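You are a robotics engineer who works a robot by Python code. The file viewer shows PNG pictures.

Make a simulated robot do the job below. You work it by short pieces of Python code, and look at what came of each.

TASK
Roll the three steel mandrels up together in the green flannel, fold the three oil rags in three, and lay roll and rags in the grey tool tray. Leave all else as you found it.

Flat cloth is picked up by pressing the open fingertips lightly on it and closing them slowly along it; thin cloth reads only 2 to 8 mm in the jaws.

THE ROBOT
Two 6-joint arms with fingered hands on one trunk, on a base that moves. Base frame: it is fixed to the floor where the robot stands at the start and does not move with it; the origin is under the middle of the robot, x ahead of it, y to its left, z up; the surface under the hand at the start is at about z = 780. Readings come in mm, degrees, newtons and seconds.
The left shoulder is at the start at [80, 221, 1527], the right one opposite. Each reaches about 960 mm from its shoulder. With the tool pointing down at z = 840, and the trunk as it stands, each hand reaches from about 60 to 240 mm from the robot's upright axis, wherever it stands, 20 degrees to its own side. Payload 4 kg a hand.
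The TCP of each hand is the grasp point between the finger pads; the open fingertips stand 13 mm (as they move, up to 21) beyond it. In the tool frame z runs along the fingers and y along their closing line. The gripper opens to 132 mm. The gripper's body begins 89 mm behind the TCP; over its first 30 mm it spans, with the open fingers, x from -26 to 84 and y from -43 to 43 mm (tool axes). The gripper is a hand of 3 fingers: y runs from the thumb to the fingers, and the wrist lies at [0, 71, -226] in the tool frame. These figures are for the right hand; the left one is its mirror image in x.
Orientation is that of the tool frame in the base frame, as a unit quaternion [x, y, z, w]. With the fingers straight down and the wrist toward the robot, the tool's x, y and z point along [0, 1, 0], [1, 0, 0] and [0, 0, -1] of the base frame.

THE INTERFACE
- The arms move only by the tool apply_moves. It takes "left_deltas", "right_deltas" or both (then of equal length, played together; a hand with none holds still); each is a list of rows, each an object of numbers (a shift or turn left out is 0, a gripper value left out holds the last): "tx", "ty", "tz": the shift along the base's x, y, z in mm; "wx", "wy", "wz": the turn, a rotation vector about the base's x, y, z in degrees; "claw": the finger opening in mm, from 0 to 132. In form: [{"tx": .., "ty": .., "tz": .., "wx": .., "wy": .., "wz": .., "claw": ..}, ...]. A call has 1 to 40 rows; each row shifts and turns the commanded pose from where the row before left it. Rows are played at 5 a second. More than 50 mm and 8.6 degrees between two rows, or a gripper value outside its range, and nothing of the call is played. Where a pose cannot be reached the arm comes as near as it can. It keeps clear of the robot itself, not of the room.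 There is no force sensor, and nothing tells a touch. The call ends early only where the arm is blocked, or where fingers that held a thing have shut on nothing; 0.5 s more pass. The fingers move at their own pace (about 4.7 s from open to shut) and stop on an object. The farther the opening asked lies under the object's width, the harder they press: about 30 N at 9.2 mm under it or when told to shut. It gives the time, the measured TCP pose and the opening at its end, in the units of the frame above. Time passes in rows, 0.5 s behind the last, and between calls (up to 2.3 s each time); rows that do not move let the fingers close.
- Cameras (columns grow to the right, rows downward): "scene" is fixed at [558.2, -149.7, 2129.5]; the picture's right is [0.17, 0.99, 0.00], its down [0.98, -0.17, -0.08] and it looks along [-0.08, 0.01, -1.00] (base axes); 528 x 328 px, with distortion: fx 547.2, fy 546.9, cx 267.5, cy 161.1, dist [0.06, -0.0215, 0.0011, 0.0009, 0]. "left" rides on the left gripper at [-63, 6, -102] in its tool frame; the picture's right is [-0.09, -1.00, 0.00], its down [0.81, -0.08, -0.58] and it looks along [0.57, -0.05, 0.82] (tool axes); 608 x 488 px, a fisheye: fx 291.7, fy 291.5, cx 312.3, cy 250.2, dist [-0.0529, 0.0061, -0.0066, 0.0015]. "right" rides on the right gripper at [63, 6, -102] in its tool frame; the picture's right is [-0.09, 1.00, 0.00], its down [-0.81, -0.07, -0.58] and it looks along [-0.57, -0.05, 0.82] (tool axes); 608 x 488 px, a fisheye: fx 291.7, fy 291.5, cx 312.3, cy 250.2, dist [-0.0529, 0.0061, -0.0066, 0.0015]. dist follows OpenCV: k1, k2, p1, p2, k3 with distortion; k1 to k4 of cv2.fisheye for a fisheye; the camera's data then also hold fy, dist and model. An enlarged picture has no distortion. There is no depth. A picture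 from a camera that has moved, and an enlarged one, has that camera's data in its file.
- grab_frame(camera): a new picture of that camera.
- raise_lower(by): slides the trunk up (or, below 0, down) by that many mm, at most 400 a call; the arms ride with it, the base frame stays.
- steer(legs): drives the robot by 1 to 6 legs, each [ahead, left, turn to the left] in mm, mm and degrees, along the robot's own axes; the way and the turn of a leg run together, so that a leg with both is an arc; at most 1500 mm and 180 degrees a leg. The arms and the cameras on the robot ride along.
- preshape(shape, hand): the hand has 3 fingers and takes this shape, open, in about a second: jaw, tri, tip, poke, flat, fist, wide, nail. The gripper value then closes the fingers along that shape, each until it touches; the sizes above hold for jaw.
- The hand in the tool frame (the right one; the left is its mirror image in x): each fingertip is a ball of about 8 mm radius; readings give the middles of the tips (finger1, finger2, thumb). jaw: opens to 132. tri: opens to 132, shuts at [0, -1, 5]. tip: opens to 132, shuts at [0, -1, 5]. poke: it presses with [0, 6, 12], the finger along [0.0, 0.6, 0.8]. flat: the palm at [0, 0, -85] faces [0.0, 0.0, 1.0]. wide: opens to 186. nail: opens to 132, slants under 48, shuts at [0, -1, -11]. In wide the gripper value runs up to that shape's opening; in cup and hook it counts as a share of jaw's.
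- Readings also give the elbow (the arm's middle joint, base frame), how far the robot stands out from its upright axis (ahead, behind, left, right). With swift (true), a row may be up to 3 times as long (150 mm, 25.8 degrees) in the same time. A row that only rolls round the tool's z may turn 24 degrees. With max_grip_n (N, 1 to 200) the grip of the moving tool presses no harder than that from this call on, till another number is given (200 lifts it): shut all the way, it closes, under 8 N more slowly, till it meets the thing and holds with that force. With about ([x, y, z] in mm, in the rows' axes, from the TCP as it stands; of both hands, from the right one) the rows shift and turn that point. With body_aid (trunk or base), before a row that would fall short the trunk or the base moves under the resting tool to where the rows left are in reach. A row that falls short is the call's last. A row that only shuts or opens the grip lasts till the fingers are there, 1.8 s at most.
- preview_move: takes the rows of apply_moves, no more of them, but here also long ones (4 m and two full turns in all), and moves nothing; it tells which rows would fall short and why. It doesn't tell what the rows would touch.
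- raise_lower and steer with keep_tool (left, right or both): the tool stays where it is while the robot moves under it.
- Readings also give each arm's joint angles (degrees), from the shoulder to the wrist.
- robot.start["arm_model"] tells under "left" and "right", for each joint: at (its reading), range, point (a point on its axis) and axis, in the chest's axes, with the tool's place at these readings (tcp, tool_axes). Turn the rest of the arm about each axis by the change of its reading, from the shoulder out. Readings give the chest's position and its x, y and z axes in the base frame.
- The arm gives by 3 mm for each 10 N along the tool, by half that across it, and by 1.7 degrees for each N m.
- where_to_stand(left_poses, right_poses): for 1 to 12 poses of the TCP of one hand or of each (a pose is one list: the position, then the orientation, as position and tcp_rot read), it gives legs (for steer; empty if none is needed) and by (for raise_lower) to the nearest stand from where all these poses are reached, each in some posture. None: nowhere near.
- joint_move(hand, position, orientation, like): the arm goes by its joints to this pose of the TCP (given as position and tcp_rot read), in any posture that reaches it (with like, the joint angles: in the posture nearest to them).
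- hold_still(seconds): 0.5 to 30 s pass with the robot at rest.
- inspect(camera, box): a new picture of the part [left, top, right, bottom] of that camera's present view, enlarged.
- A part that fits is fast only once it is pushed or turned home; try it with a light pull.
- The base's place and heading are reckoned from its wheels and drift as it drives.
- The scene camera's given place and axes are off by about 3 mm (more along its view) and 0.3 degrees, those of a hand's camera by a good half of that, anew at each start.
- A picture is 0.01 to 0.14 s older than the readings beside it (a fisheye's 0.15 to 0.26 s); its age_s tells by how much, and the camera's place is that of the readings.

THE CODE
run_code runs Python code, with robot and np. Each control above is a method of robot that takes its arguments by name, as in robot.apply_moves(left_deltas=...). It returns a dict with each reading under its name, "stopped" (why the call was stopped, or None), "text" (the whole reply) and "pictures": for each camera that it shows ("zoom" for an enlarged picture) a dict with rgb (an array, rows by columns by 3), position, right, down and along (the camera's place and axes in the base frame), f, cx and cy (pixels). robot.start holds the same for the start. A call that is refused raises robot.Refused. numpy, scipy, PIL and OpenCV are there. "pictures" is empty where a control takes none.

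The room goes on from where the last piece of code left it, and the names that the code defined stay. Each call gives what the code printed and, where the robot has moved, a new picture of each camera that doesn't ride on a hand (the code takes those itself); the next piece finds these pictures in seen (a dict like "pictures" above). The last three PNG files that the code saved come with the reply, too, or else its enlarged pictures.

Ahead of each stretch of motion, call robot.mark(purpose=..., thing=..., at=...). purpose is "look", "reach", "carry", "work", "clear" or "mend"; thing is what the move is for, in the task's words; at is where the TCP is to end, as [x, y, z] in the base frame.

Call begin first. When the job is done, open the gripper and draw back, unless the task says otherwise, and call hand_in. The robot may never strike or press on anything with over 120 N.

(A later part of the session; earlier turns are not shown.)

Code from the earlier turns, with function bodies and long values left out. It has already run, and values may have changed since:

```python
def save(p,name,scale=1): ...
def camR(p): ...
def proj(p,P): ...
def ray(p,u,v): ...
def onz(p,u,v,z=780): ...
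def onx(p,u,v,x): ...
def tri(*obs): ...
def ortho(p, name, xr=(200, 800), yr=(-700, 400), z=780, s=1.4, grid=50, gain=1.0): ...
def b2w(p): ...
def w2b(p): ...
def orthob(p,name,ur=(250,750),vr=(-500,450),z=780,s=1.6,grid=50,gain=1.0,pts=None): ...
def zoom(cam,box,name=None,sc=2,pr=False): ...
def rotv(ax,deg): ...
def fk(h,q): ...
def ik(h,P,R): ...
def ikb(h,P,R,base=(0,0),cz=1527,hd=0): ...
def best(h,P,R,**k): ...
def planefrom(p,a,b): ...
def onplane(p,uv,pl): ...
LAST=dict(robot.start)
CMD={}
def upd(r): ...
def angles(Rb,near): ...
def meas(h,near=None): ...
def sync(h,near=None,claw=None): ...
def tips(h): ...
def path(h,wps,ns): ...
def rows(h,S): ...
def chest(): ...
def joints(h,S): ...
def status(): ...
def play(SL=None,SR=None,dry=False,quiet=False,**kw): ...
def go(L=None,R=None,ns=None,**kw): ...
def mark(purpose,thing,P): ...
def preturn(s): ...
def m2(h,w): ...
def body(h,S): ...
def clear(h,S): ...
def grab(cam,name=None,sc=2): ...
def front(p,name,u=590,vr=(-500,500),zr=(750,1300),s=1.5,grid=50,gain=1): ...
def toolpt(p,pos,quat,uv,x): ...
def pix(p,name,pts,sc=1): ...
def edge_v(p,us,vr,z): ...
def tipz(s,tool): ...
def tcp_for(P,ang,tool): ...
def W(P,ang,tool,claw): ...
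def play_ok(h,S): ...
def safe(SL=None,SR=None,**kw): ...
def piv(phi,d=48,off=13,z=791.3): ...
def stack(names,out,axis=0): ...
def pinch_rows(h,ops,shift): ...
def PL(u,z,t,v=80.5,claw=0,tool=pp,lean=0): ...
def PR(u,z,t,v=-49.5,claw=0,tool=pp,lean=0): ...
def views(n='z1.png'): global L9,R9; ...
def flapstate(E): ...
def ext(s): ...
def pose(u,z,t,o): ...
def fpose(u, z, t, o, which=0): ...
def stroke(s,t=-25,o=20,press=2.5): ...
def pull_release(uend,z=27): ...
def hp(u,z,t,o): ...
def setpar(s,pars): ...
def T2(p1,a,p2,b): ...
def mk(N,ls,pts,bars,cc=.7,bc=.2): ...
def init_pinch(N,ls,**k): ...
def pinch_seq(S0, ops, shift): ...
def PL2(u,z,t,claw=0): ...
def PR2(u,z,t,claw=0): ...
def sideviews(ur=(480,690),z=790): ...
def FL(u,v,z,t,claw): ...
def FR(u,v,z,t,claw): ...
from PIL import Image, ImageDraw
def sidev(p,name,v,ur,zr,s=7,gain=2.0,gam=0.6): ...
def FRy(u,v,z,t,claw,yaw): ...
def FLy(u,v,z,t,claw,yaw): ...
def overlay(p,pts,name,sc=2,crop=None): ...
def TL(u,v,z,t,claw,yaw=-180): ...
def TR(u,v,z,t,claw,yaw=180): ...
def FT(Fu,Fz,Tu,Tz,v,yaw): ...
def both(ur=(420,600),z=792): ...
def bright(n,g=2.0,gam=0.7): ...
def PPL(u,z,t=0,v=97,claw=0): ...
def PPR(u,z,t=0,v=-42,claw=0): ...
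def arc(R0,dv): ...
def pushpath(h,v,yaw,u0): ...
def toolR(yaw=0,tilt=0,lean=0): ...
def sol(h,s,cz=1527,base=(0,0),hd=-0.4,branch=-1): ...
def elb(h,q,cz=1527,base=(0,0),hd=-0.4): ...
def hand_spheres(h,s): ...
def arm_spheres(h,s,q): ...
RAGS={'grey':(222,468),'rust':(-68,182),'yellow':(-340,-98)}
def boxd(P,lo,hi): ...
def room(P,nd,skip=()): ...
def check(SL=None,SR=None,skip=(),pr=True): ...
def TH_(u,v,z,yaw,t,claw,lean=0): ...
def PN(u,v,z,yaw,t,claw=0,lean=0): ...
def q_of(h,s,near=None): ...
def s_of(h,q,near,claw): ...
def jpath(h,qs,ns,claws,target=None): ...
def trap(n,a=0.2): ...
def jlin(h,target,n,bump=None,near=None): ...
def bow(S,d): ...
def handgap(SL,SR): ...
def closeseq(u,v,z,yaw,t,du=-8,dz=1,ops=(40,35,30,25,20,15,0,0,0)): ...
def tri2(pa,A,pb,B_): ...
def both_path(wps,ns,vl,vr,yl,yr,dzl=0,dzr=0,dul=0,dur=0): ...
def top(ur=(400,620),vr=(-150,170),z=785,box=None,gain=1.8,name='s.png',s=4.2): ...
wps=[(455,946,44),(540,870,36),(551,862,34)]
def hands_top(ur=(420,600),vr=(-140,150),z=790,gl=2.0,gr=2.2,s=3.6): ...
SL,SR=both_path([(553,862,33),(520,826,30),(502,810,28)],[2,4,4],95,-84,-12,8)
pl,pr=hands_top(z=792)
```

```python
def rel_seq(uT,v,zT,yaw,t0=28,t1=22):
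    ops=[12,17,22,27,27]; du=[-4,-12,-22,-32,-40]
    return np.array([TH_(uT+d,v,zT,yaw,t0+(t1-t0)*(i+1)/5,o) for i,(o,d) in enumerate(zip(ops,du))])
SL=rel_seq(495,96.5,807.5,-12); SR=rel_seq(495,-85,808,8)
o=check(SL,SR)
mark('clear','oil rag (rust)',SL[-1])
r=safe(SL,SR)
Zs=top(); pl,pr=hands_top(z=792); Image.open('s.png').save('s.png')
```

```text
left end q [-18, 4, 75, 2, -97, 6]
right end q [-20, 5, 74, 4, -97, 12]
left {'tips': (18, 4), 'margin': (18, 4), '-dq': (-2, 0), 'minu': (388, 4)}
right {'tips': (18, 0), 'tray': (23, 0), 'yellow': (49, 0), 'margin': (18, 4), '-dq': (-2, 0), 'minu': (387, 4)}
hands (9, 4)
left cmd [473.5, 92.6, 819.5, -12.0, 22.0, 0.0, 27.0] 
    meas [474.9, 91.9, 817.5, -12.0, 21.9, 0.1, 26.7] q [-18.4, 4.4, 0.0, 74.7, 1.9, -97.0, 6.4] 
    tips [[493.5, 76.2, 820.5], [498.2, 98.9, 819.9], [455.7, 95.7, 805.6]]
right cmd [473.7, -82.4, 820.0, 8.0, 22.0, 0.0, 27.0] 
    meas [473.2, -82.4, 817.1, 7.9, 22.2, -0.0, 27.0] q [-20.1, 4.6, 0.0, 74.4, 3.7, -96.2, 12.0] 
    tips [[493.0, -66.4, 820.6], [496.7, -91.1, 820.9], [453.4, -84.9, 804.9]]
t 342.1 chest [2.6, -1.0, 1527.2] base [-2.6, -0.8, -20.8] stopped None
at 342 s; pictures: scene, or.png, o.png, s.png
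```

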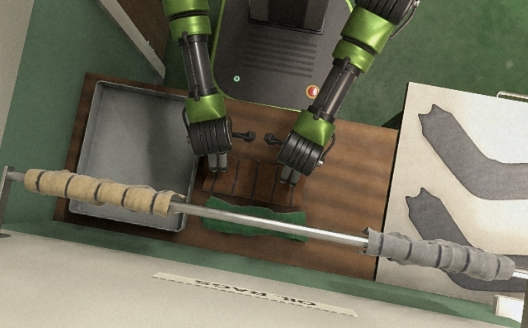

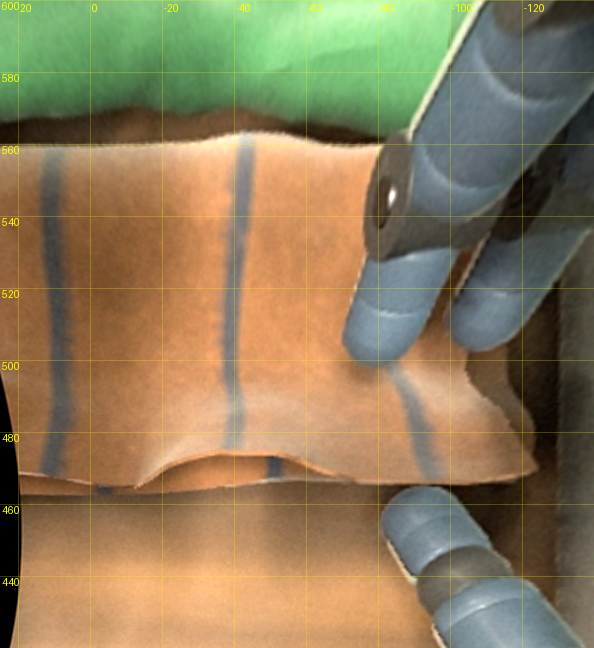

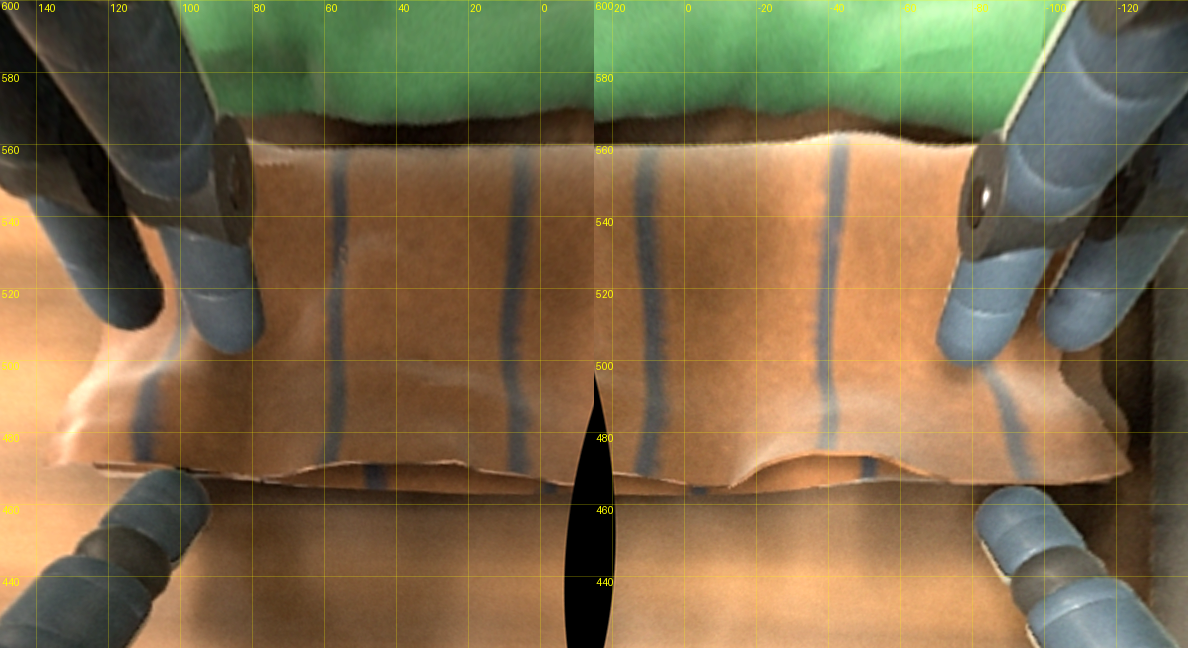

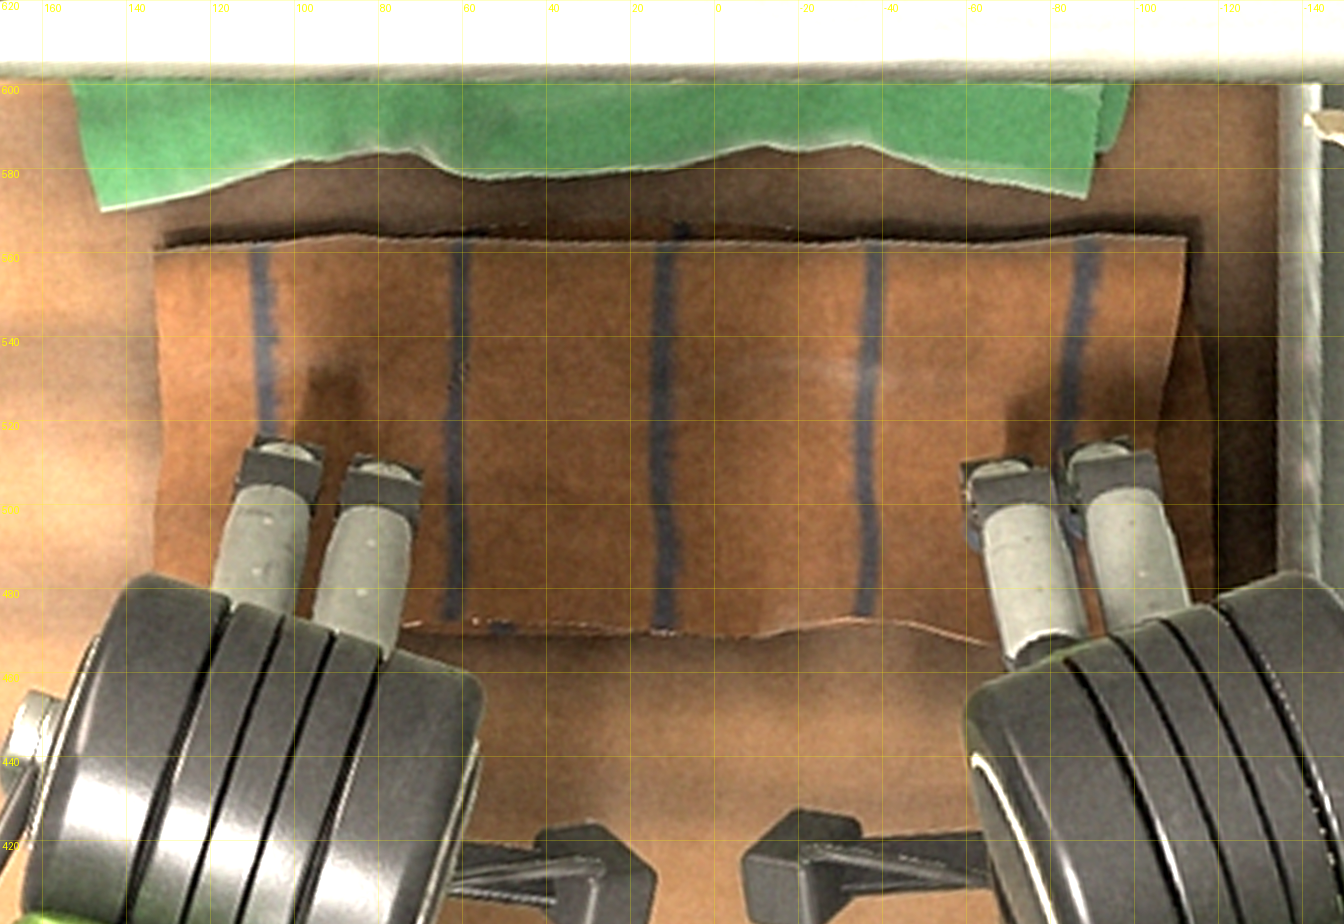

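```python
import copy as _c
CM0=_c.deepcopy(CMD)
def trial(segs,skip=()):
    # chain of (SL,SR) builders, without moving
    global CMD
    keep=_c.deepcopy(CMD); kq={h:list(LAST[h+'_joint angles']) for h in ('left','right')}
    try:
        for nm,fn in segs:
            SL,SR=fn(); print('--',nm); check(SL,SR,skip=skip)
            for h,S in (('left',SL),('right',SR)):
                q=joints(h,S)[-1][0]; CMD[h]=S[-1].copy()
                if q is not None: LAST[h+'_joint angles']=[q[0],q[1],0,q[2],q[3],q[4],q[5]]
    finally:
        for h in keep: CMD[h]=keep[h]; LAST[h+'_joint angles']=kq[h]
yl,yr=0,20
def s1():
    SL=path('left',[TH_(450,130,860,-12,30,36),TH_(470,330,960,-5,70,45),TH_(535,437,1040,yl,125,45)],[3,7,9])
    SR=path('right',[TH_(450,-70,860,9,30,36),TH_(470,130,960,16,70,45),TH_(535,259,1040,yr,125,45)],[3,7,9]); return SL,SR
def s2():
    return path('left',[TH_(597,437,1055,yl,125,45),TH_(595,437,1095,yl,125,45)],[5,4]),path('right',[TH_(597,259,1055,yr,125,45),TH_(595,259,1095,yr,125,45)],[5,4])
def s3(): return both_path([(545,1105,117),(485,1115,97),(425,1100,73)],[4,5,7],[435,415,375],[257,237,197],[0,0,-2],[20,22,25])
def s4(): return both_path([(450,1047,54),(427,1035,52),(398,1015,50),(352,975,47)],[7,3,3,6],341,163,-8,18)
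def s5(): return both_path([(452,879,34),(394,810,28)],[12,10],341,163,-8,16)
trial([('pre',s1),('grasp',s2),('pull',s3),('lay1',s4),('lay2',s5)],skip=('grey',))
```

```text
-- pre
left end q [46, -7, 75, 103, -47, -114]
right end q [-60, 22, 38, -115, -45, 128]
left {'tips': (28, 0), 'margin': (16, 2), '|q5|': (46, 15), '-dq': (-13, 14), 'minu': (197, 13)}
right {'tips': (28, 0), 'tray': (26, 0), 'margin': (16, 1), '|q5|': (40, 15), '-dq': (-16, 15), 'minu': (209, 12)}
hands (13, 0)
-- grasp
left end q [39, -3, 82, 96, -39, -102]
right end q [-54, 22, 49, -108, -36, 116]
left {'rail': (56, 8), 'margin': (58, 3), '|q5|': (39, 8), '-dq': (-4, 6), 'minu': (233, 0)}
right {'rail': (54, 8), 'margin': (26, 3), '|q5|': (36, 8), '-dq': (-7, 6), 'minu': (247, 0)}
hands (42, 0)
-- pull
left end q [48, -24, 131, 25, -85, -47]
right end q [-64, 0, 110, -20, -83, 36]
left {'margin': (16, 15), '|q5|': (39, 0), '-dq': (-8, 5), 'minu': (165, 15)}
right {'rail': (59, 0), 'margin': (32, 15), '|q5|': (36, 0), '-dq': (-11, 5), 'minu': (183, 14)}
hands (38, 3)
-- lay1
left end q [42, -27, 125, 5, -93, -49]
right end q [-65, 0, 101, -5, -96, 46]
left {'margin': (16, 9), '-dq': (-3, 4), 'minu': (168, 0)}
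right {'margin': (16, 12), '-dq': (-3, 3), 'minu': (176, 18)}
hands (37, 18)
-- lay2
left end q [25, -10, 89, -7, -88, -32]
right end q [-54, 16, 57, 7, -83, 36]
left {'tips': (15, 21), 'margin': (20, 6), '-dq': (-3, 9), 'minu': (174, 0)}
right {'tips': (15, 21), 'margin': (19, 1), '-dq': (-4, 6), 'minu': (179, 0)}
hands (21, 21)
at 342 s; pictures: none, as the robot has not moved
```

```python
SL,SR=s1()
for S in (SL,SR): S[:,6]=np.r_[[31,36,41],[45]*(len(S)-3)]
r=play(SL,SR,dry=True)
if 'every row is in reach' in r['text']:
    mark('reach','oil rag (grey)',SL[-1])
    r=safe(SL,SR)
    pl=grab('left'); pr=grab('right'); pl0,pr0=pl,pr
    print(np.round(w2b(pl['position'])),np.round(w2b(pr['position'])))
    front(pl,'fl.png',u=582,vr=(190,520),zr=(1040,1240),s=4.2,grid=20,gain=1.3)
    front(pr,'fr.png',u=582,vr=(190,520),zr=(1040,1240),s=4.2,grid=20,gain=1.5)
    stack(['fl.png','fr.png'],'f.png',0)
    Zs=top(ur=(560,650),vr=(200,490),z=1100,gain=1.1,s=5); Image.open('f.png').save('f.png')
```

```text
left rows 19 max step 39.4 mm 8.1 deg min margin 16 max dq 13 end q [46.0, -7.0, 75.0, 103.0, -47.0, -114.0]
right rows 19 max step 39.7 mm 8.1 deg min margin 16 max dq 16 end q [-60.0, 22.0, 38.0, -115.0, -45.0, 128.0]
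every row is in reach
left fingertips at the last pose, as now bent (base frame): [[624.0, 221.0, 1081.0], [632.0, 244.0, 1081.0], [651.0, 224.0, 1045.0]]
right fingertips at the last pose, as now bent (base frame): [[563.0, 69.0, 1081.0], [562.0, 45.0, 1082.0], [587.0, 57.0, 1044.0]]
left cmd [513.9, 437.0, 1063.1, 0.0, 125.0, 0.0, 45.0] 
    meas [515.8, 437.7, 1060.6, 0.1, 124.7, -0.1, 43.5] q [46.0, -6.7, 0.0, 75.5, 103.0, -47.2, -114.1] 
    tips [[503.0, 425.8, 1089.0], [502.7, 449.9, 1088.4], [537.3, 438.0, 1037.6]]
right cmd [515.2, 251.8, 1063.1, 20.0, 125.0, 0.0, 45.0] 
    meas [515.4, 253.2, 1060.8, 20.0, 124.7, -0.2, 44.3] q [-60.7, 21.9, 0.0, 38.3, -114.5, -45.6, 127.4] 
    tips [[499.6, 259.8, 1088.1], [507.3, 237.1, 1087.6], [535.6, 260.7, 1036.8]]
t 346.9 chest [3.0, 1.3, 1527.2] base [-2.6, -0.8, -20.8] stopped None
[ 429.  375. 1007.] [ 411.  283. 1006.]
at 347 s; pictures: scene, fr.png, s.png, f.png
```

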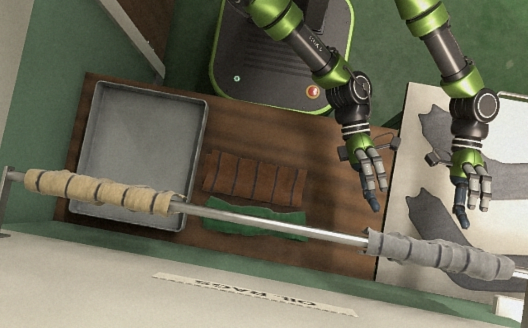

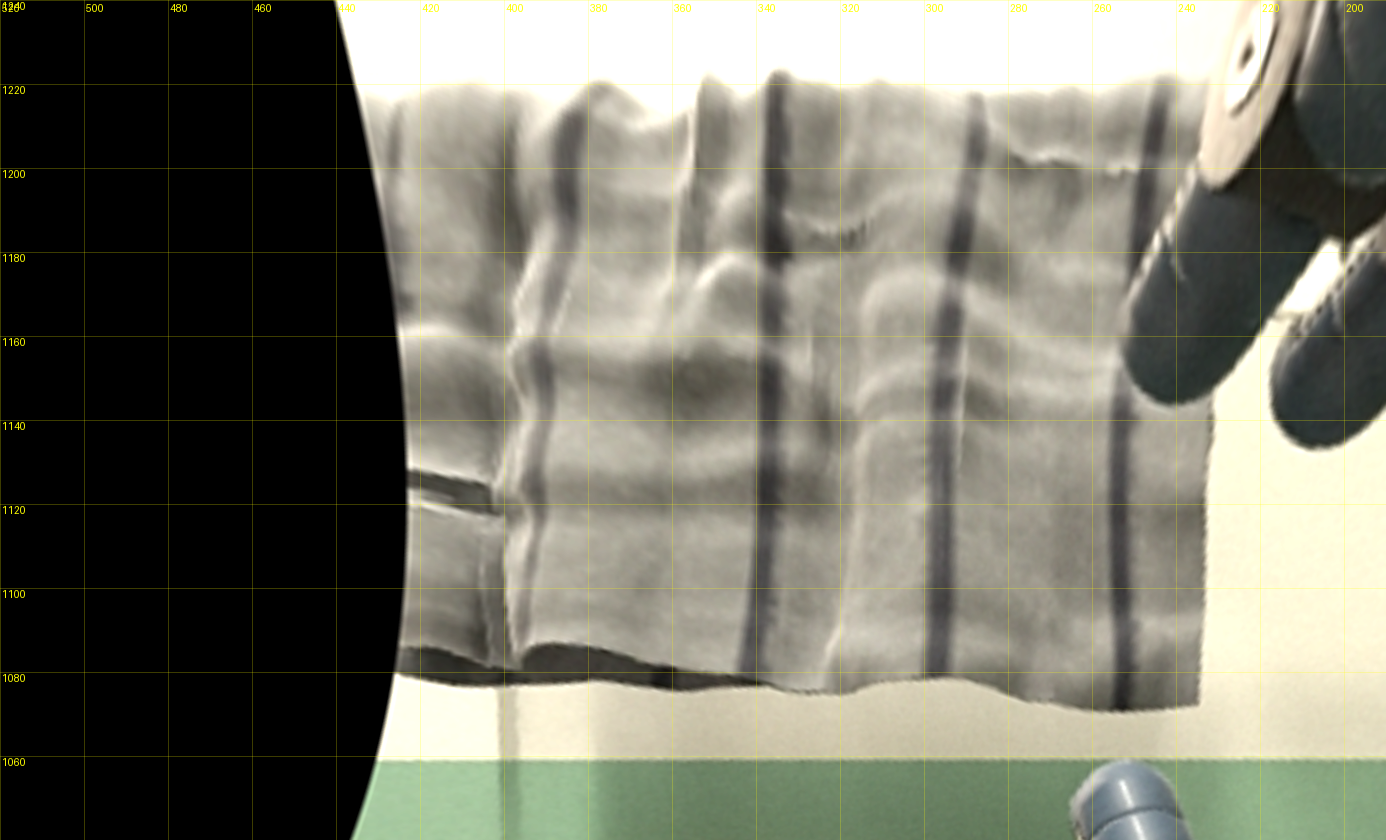

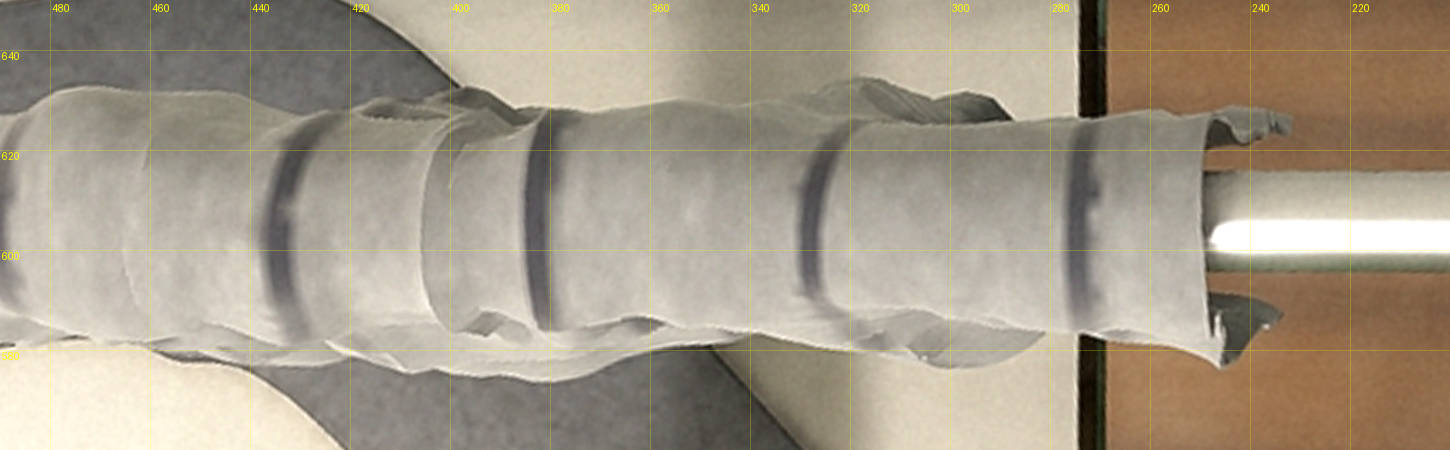

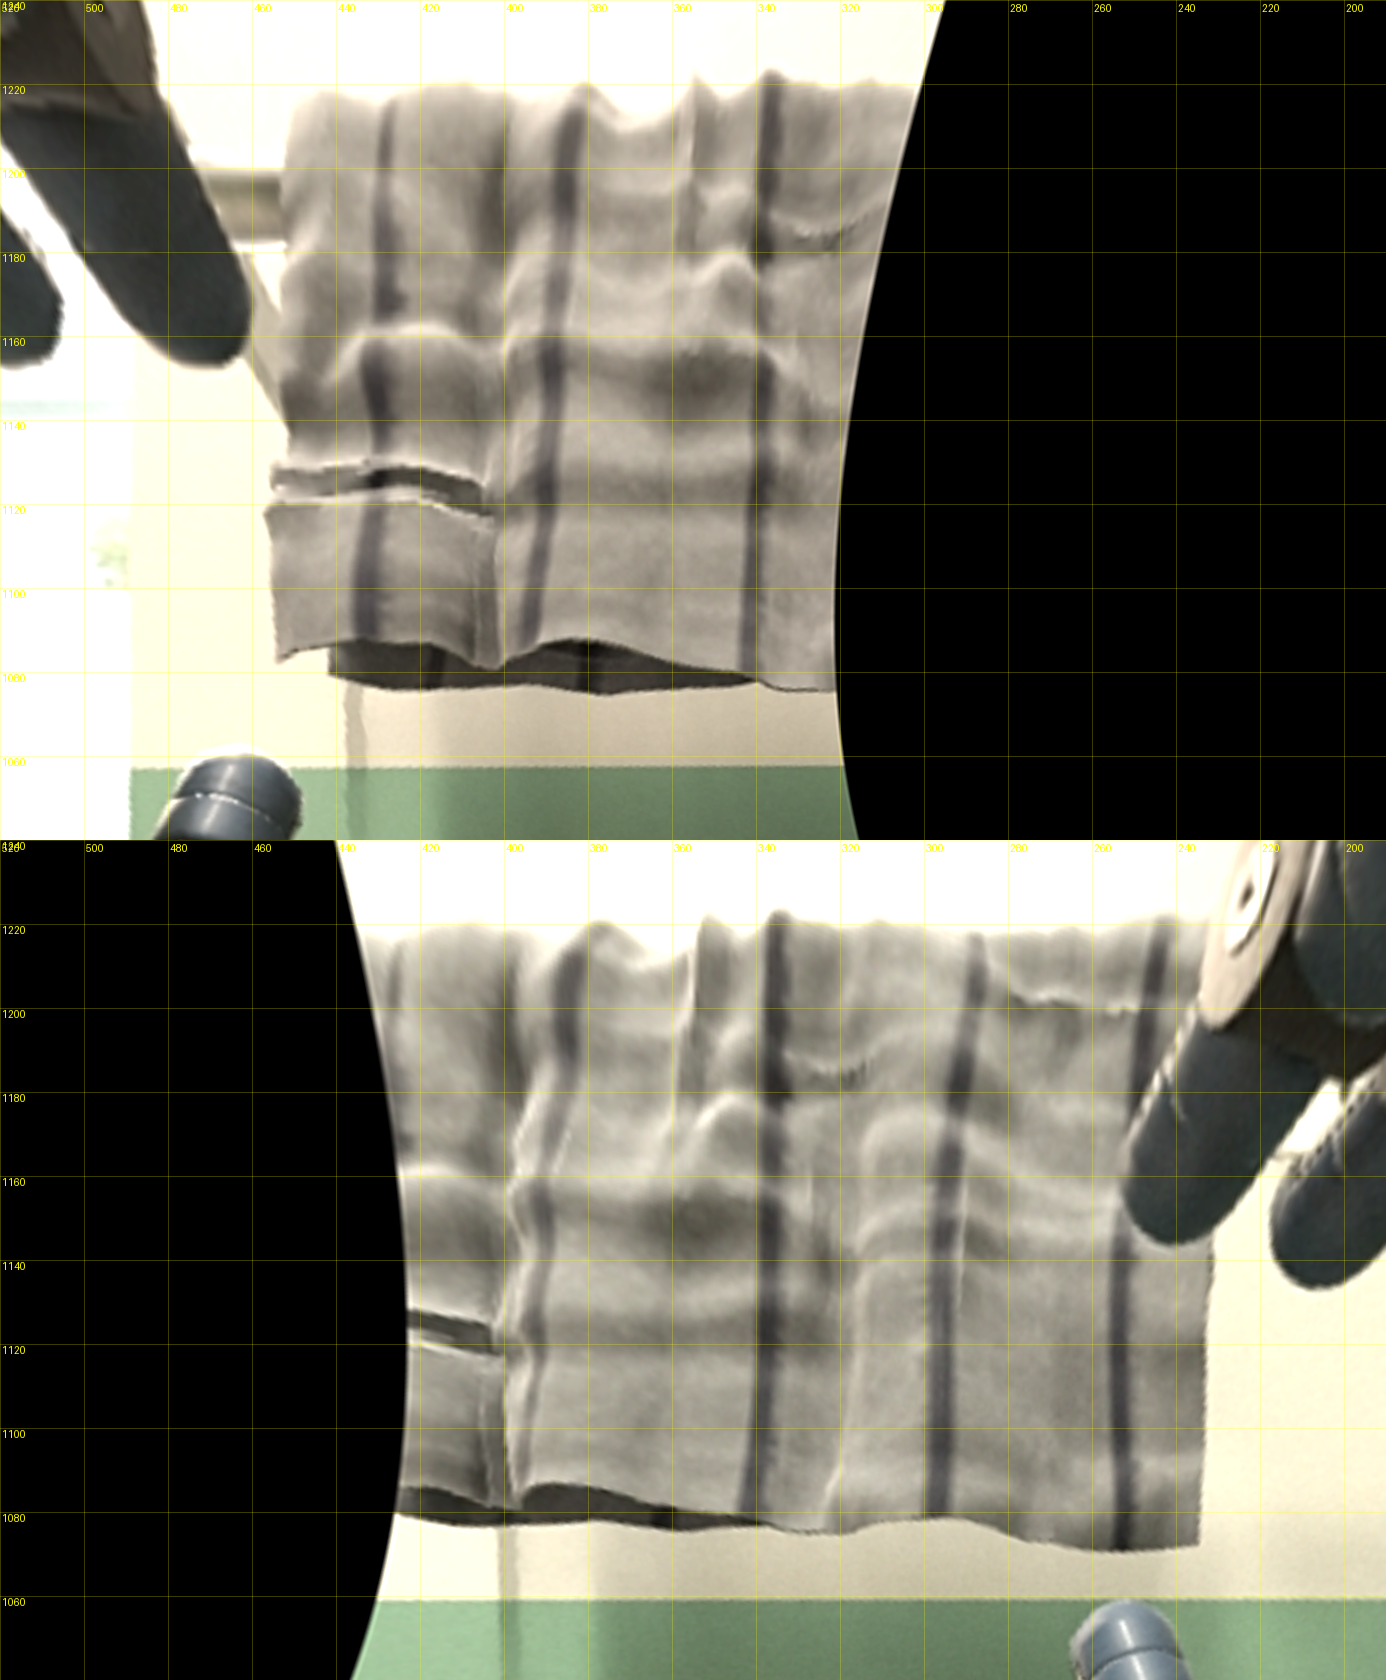

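```python
SL=np.vstack([path('left',[TH_(592,429,1058,0,125,45),TH_(596,428,1078,0,125,45),TH_(594,428,1102,0,125,45)],[5,2,3]),closeseq(594,428,1102,0,125)])
SR=np.vstack([path('right',[TH_(600,259,1050,20,125,45),TH_(605,259,1068,20,125,45),TH_(599,259,1090,20,125,45)],[5,2,3]),closeseq(599,259,1090,20,125)])
o=check(SL,SR,skip=('grey',))
mark('reach','oil rag (grey)',SL[-1])
r=safe(SL,SR)
views(); stack(['z1.png','z2.png'],'zz.png',1); bright('zz.png',1.3,0.8)
```

```text
left end q [37, -4, 81, 98, -37, -104]
right end q [-54, 26, 38, -117, -38, 126]
left {'rail': (51, 9), 'margin': (58, 2), '|q5|': (37, 9), '-dq': (-3, 6), 'minu': (232, 0)}
right {'rail': (57, 9), 'margin': (21, 4), '|q5|': (36, 9), '-dq': (-6, 6), 'minu': (247, 0)}
hands (30, 17)
left cmd [576.1, 428.0, 1110.1, 0.0, 125.0, 0.0, 0.0] 
    meas [577.7, 427.8, 1107.7, 0.0, 125.0, -0.0, 0.0] q [37.3, -3.6, 0.0, 80.7, 98.9, -37.5, -104.8] 
    tips [[580.7, 415.7, 1113.4], [580.2, 439.6, 1114.7], [585.0, 428.0, 1105.3]]
right cmd [581.7, 255.6, 1098.1, 20.0, 125.0, 0.0, 0.0] 
    meas [581.5, 256.3, 1095.6, 20.0, 124.7, -0.2, 6.5] q [-54.2, 26.1, 0.0, 38.5, -115.9, -38.5, 125.2] 
    tips [[576.3, 267.0, 1102.3], [584.5, 244.4, 1102.2], [584.0, 257.5, 1092.2]]
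t 351.9 chest [3.3, 1.1, 1527.2] base [-2.6, -0.8, -20.8] stopped None
at 352 s; pictures: scene, z1.png, z2.png, zz.png
```

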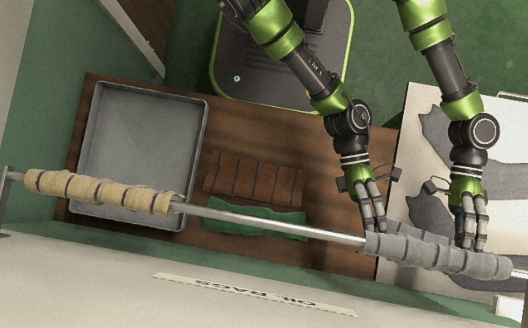

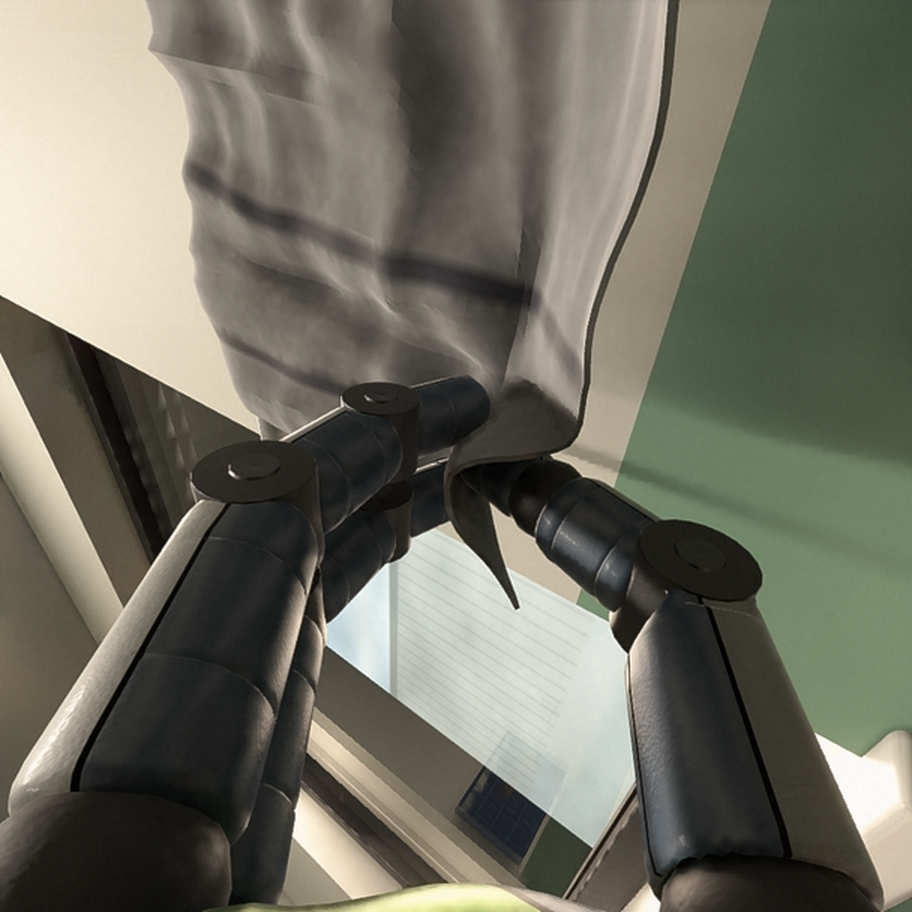

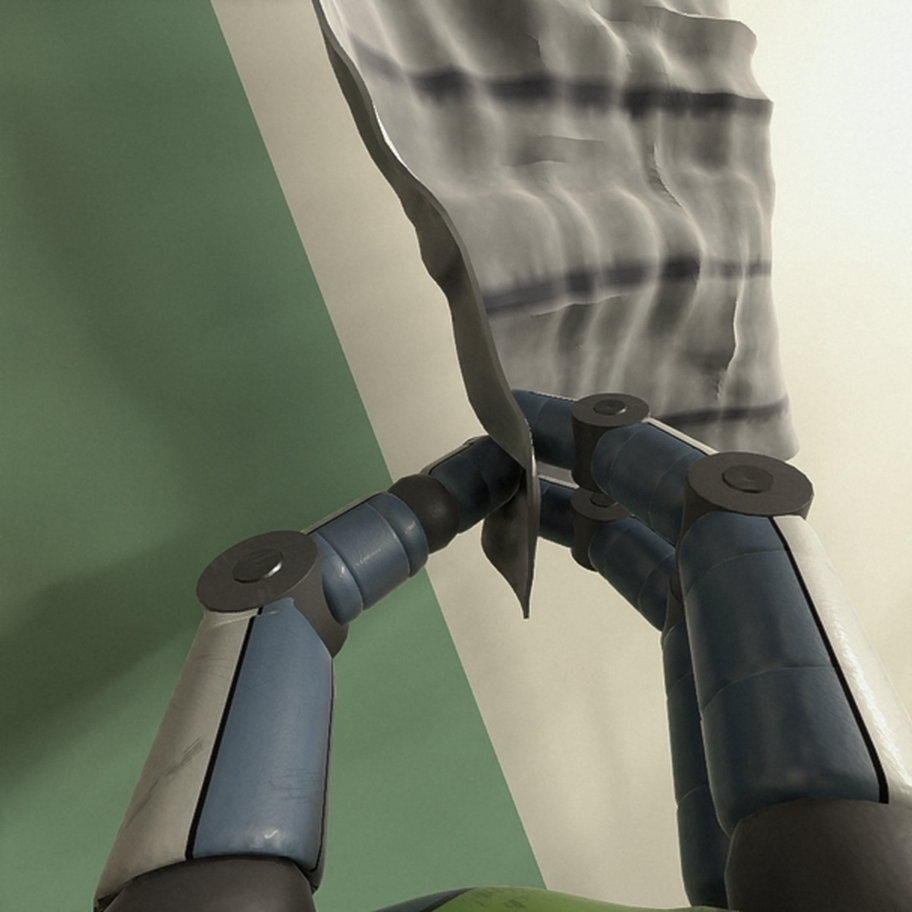

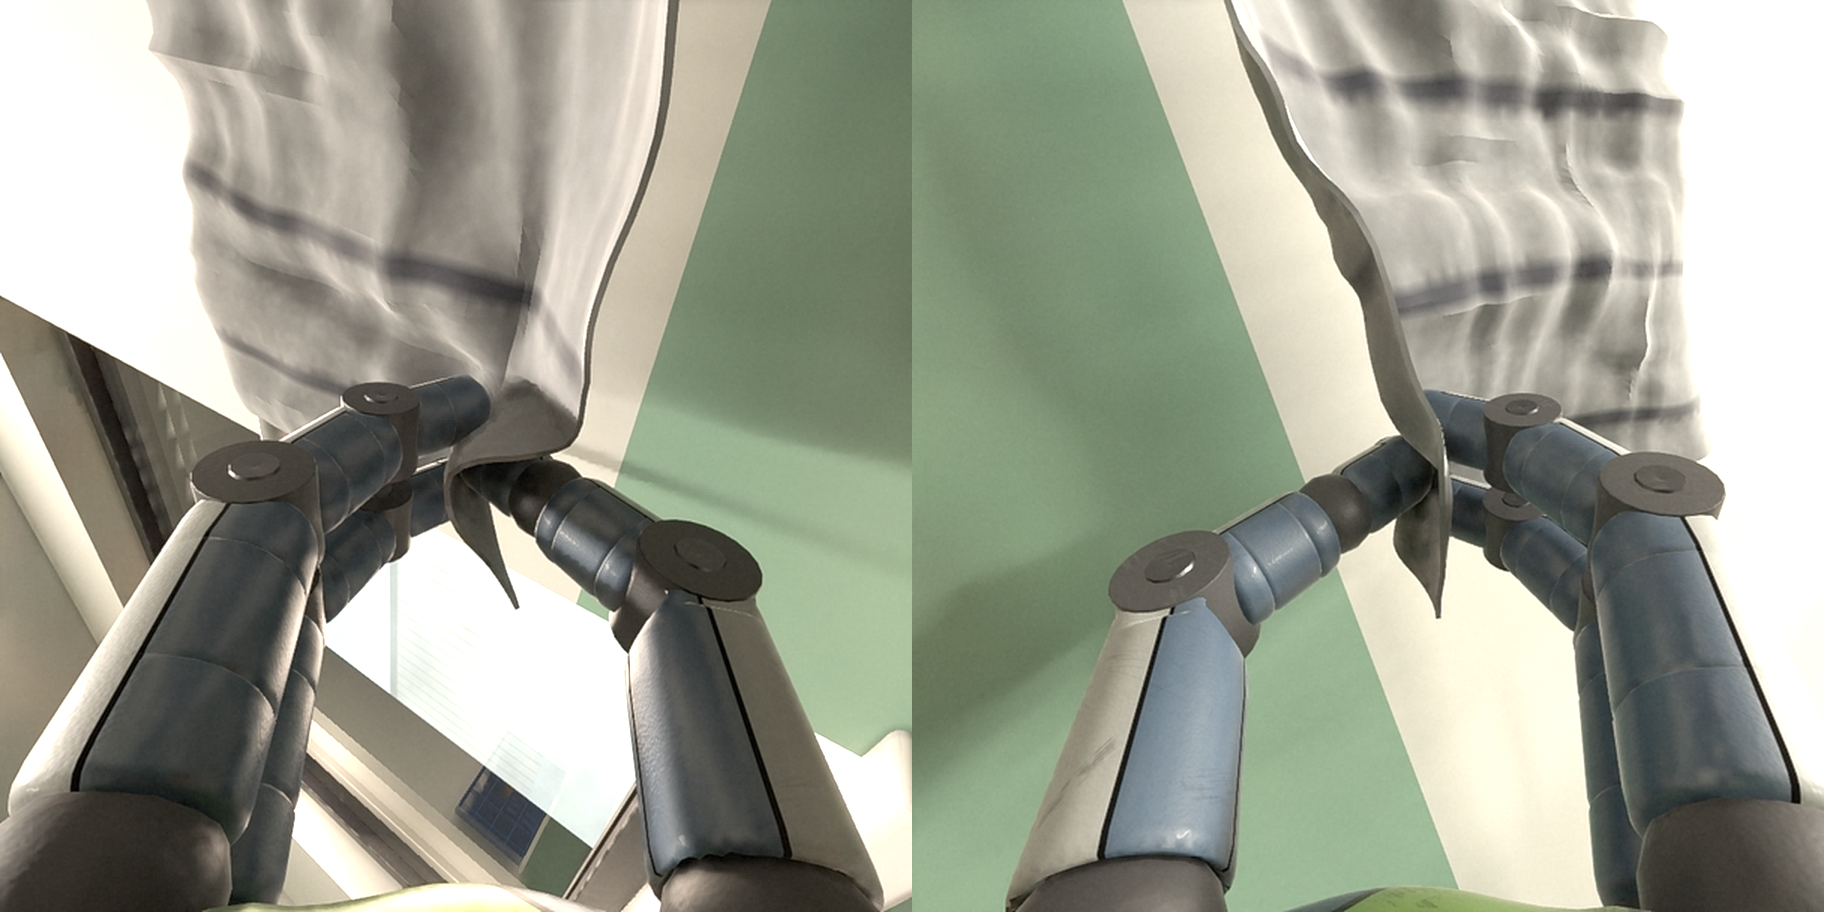

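```python
SL,SR=both_path([(548,1107,117),(487,1115,97),(422,1100,73)],[4,5,7],[426,412,385],[253,236,207],[0,0,-2],[20,22,24],dzl=[4,1,0],dzr=[-4,-1,0])
o=check(SL,SR,skip=('grey',))
r=play(SL,SR,dry=True)
if 'every row is in reach' in r['text']:
    mark('carry','oil rag (grey)',SL[-1])
    r=safe(SL,SR)
    pl=grab('left'); pr=grab('right'); pl=grab('left'); pr=grab('right')
    print(np.round(w2b(pl['position'])),np.round(w2b(pr['position'])))
    front(pl,'fl.png',u=435,vr=(140,460),zr=(760,1130),s=2.6,grid=20,gain=1.5)
    front(pr,'fr.png',u=435,vr=(140,460),zr=(760,1130),s=2.6,grid=20,gain=1.7)
    stack(['fl.png','fr.png'],'f.png',1)
    Zs=top(ur=(360,500),vr=(150,450),z=1100,gain=1.2); Image.open('f.png').save('f.png')
```

```text
left end q [50, -24, 131, 25, -86, -49]
right end q [-65, 1, 109, -21, -84, 38]
left {'margin': (16, 15), '|q5|': (38, 0), '-dq': (-8, 5), 'minu': (162, 15)}
right {'margin': (31, 15), '|q5|': (36, 2), '-dq': (-11, 5), 'minu': (179, 15)}
hands (30, 0)
left rows 16 max step 13.9 mm 4.6 deg min margin 16 max dq 8 end q [50.0, -24.0, 131.0, 25.0, -86.0, -49.0]
right rows 16 max step 14.1 mm 4.6 deg min margin 31 max dq 11 end q [-65.0, 1.0, 109.0, -21.0, -84.0, 38.0]
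left hand would fall short: row 13, 14, 15 (row 13: the arm would meet the robot's body; short by 4.0 mm and 1.0 degrees; the last pose is in reach with the trunk moved by -50.0 mm; with body_aid the robot looks for a place from which the rows are in reach)
left fingertips at the last pose, as now bent (base frame): [[530.0, 201.0, 1100.0], [539.0, 223.0, 1101.0], [530.0, 213.0, 1092.0]]
right fingertips at the last pose, as now bent (base frame): [[468.0, 60.0, 1103.0], [470.0, 36.0, 1103.0], [463.0, 47.0, 1095.0]]
at 352 s; pictures: scene
```

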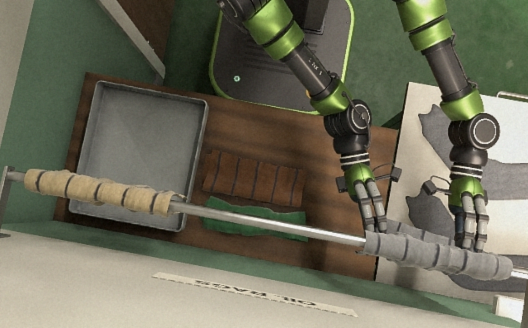

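```python
def prev(SL,SR):
    r=robot.preview_move(left_deltas=rows('left',SL),right_deltas=rows('right',SR)); t=r['text']; print(t[:t.find('left fingertips')][:600]); return 'every row is in reach' in t
SL,SR=both_path([(548,1107,117),(487,1113,96),(424,1100,68)],[4,5,7],[424,397,346],[251,221,168],[0,-2,-4],[20,21,22],dzl=[4,1,0],dzr=[-4,-1,0])
ok=prev(SL,SR)
wl=[(450,1050,54),(427,1035,52),(398,1015,50),(352,975,44),(400,930,40),(452,879,34),(394,810,28)]
for vl,yl_ in ((341,-4),(341,4),(320,0)):
    XL=np.vstack([SL,[PN(u,vl,z,yl_,t) for u,z,t in wl]]); XR=np.vstack([SR,[PN(u,vl-178,z,yl_+24,t) for u,z,t in wl]])
    print(vl,yl_); prev(XL,XR)
```

```text
left hand would fall short: row 12, 13, 14, 15 (row 12: the arm would meet the robot's body; short by 7.0 mm and 2.0 degrees; the last pose is in reach with the trunk moved by -50.0 mm; with body_aid the robot looks for a place from which the rows are in reach)

341 -4
left hand would fall short: row 12, 13, 14, 15, 16, 20 (row 12: the arm would meet the robot's body; short by 7.0 mm and 2.0 degrees; another posture of the arm reaches the last pose; with body_aid the robot looks for a place from which the rows are in reach)

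341 4
left hand would fall short: row 12, 13, 14, 15, 16, 17, 19, 20, 21 (row 12: the arm would meet the robot's body; short by 7.0 mm and 2.0 degrees; another posture of the arm reaches the last pose; with body_aid the robot looks for a place from which the rows are in reach)

320 0
left hand would fall short: row 12, 13, 14, 15, 16, 17, 19, 20, 21 (row 12: the arm would meet the robot's body; short by 7.0 mm and 2.0 degrees; another posture of the arm reaches the last pose; with body_aid the robot looks for a place from which the rows are in reach)
at 352 s; pictures: scene
```

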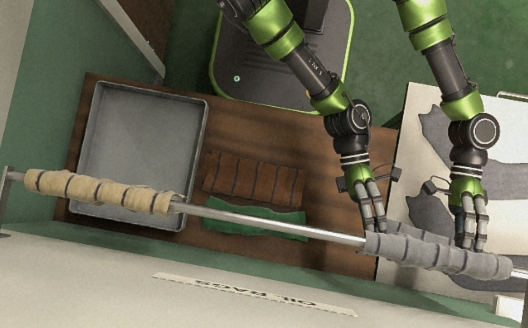

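```python
status()
print(CMD)
```

```text
left cmd [576.1, 428.0, 1110.1, 0.0, 125.0, 0.0, 0.0] 
    meas [577.7, 427.8, 1107.7, 0.0, 125.0, -0.0, 0.0] q [37.3, -3.6, 0.0, 80.7, 98.9, -37.5, -104.8] 
    tips [[580.7, 415.7, 1113.4], [580.2, 439.6, 1114.7], [585.0, 428.0, 1105.3]]
right cmd [581.7, 255.6, 1098.1, 20.0, 125.0, 0.0, 0.0] 
    meas [581.5, 256.3, 1095.6, 20.0, 124.7, -0.2, 6.5] q [-54.2, 26.1, 0.0, 38.5, -115.9, -38.5, 125.2] 
    tips [[576.3, 267.0, 1102.3], [584.5, 244.4, 1102.2], [584.0, 257.5, 1092.2]]
t 351.9 chest [3.3, 1.1, 1527.2] base [-2.6, -0.8, -20.8] stopped None
{'left': array([ 576.1272628 ,  428.        , 1110.12594276,    0.        ,
        125.        ,    0.        ,    0.        ]), 'right': array([ 581.72266171,  255.62332501, 1098.12594276,   20.        ,
        125.        ,    0.        ,    0.        ])}
at 352 s; pictures: none, as the robot has not moved
```

```python
print(RAGS)
print([k for k in LAST.keys()])
p=grab('scene'); 
from PIL import Image
Image.fromarray(p['rgb']).resize((1056,656),Image.LANCZOS).save('sc.png')
views()
```

```text
{'grey': (222, 468), 'yellow': (-340, -98)}
['stopped', 'text', 'time_s', 'left_position', 'left_tcp_rot', 'left_opening', 'left_shape', 'left_fingertips', 'left_joint angles', 'left_elbow', 'right_position', 'right_tcp_rot', 'right_opening', 'right_shape', 'right_fingertips', 'right_joint angles', 'right_elbow', 'trunk travel left (down, up)', 'robot x, y, heading', 'stands out', 'chest position', 'chest axes', 'pictures', 'arm_model', "left joints allow a turn about the tool's z of", "right joints allow a turn about the tool's z of", 'stopped in row 4 (left hand)', 'stopped in row 5 (left hand)', 'stopped in row 12 (right hand)']
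at 352 s; pictures: sc.png, z1.png, z2.png
```

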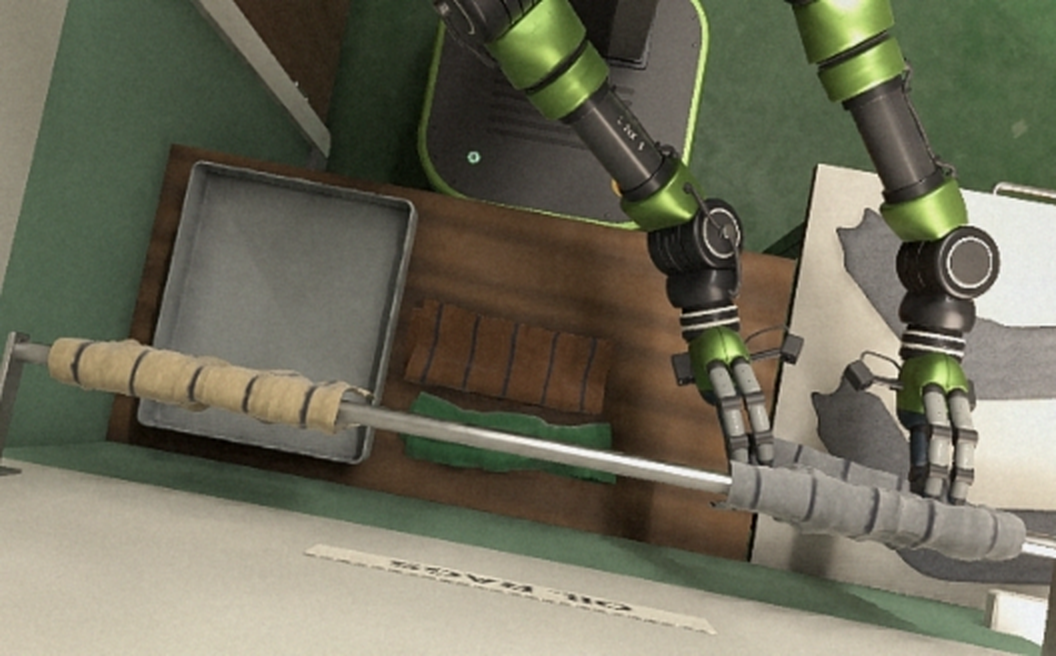

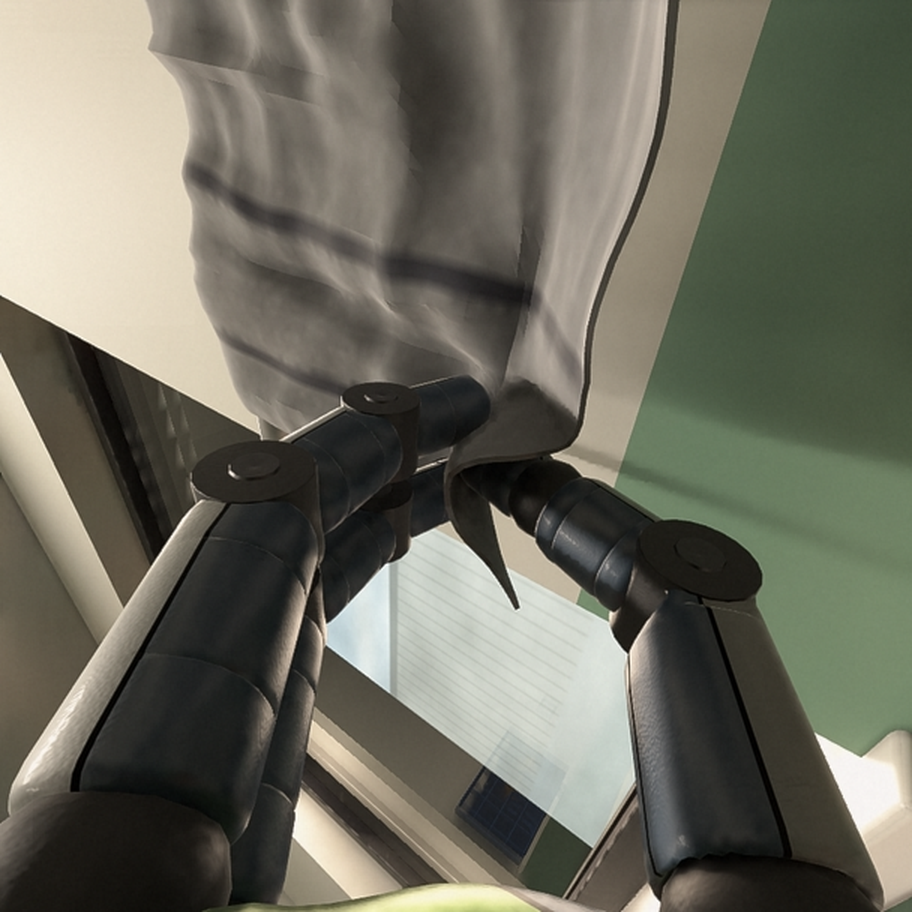

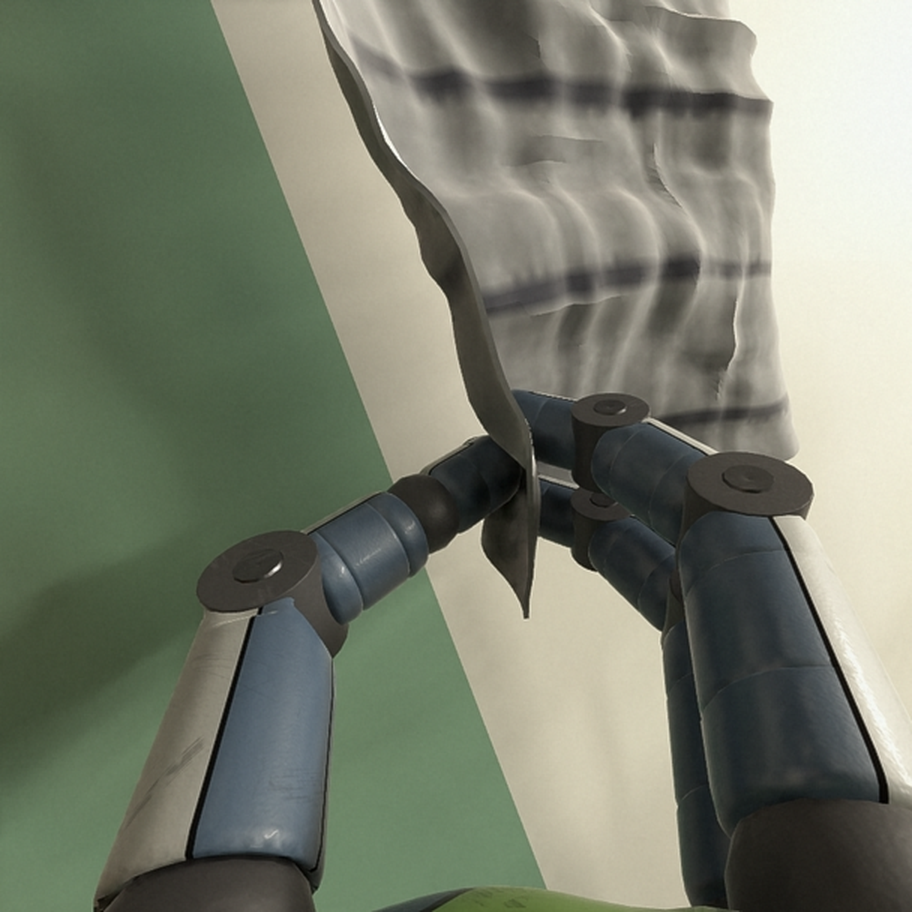

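```python
def pv(SL,SR):
    r=robot.preview_move(left_deltas=rows('left',SL),right_deltas=rows('right',SR)); t=r['text']
    return 'OK' if 'every row is in reach' in t else t[:t.find('left fingertips')][:230].replace('\n',' ')
print(np.round(robot.start['arm_model']['left']['tcp'],1) if 'tcp' in robot.start['arm_model']['left'] else '')
for yl,yr in ((-15,10),(-22,2),(-28,-4)):
  for vl in (341,325):
    vr=vl-172
    try:
        SL,SR=both_path([(545,1108,117),(485,1115,97),(424,1100,73)],[4,5,7],[425,405,vl],[425-172,405-172,vr],[yl*.15,yl*.5,yl],[20+(yr-20)*.15,20+(yr-20)*.5,yr],dzl=[4,2,0],dzr=[-4,-2,0])
        JL=joints('left',SL); JR=joints('right',SR)
        print(yl,yr,vl,'mL %.0f mR %.0f'%(min(j[1] for j in JL),min(j[1] for j in JR)),'dq',round(max(j[2] for j in JL)),round(max(j[2] for j in JR)),np.round(JL[-1][0]),np.round(JR[-1][0]),pv(SL,SR))
    except Exception as e: print(yl,yr,vl,e)
```

```text
[ 361.   220.9 -724.4]
-15 10 341 mL 17 mR 25 dq 7 10 [ 48. -23. 130.  29. -91. -58.] [-67.   2. 108. -27. -90.  52.] OK
-15 10 325 mL 15 mR 25 dq 7 10 [ 45. -25. 132.  28. -89. -56.] [-66.  -1. 111. -27. -90.  51.] left hand would fall short: row 14, 15, 16 (row 14: the arm would meet the robot's body; short by 4.0 mm and 1.0 degrees; the last pose is in reach with the trunk moved by -50.0 mm; with body_aid the robot looks for a place from w
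-22 2 341 mL 19 mR 21 dq 6 10 [ 50. -19. 128.  31. -96. -65.] [-69.   5. 104. -30. -94.  61.] OK
-22 2 325 mL 18 mR 21 dq 6 10 [ 48. -21. 129.  31. -95. -63.] [-68.   3. 107. -30. -94.  60.] OK
-28 -4 341 mL 14 mR 18 dq 6 10 [  51.  -16.  125.   33. -101.  -71.] [-70.   8. 100. -32. -97.  67.] OK
-28 -4 325 mL 16 mR 18 dq 6 10 [ 49. -18. 127.  33. -99. -69.] [-69.   6. 103. -32. -97.  66.] OK
at 352 s; pictures: scene
```

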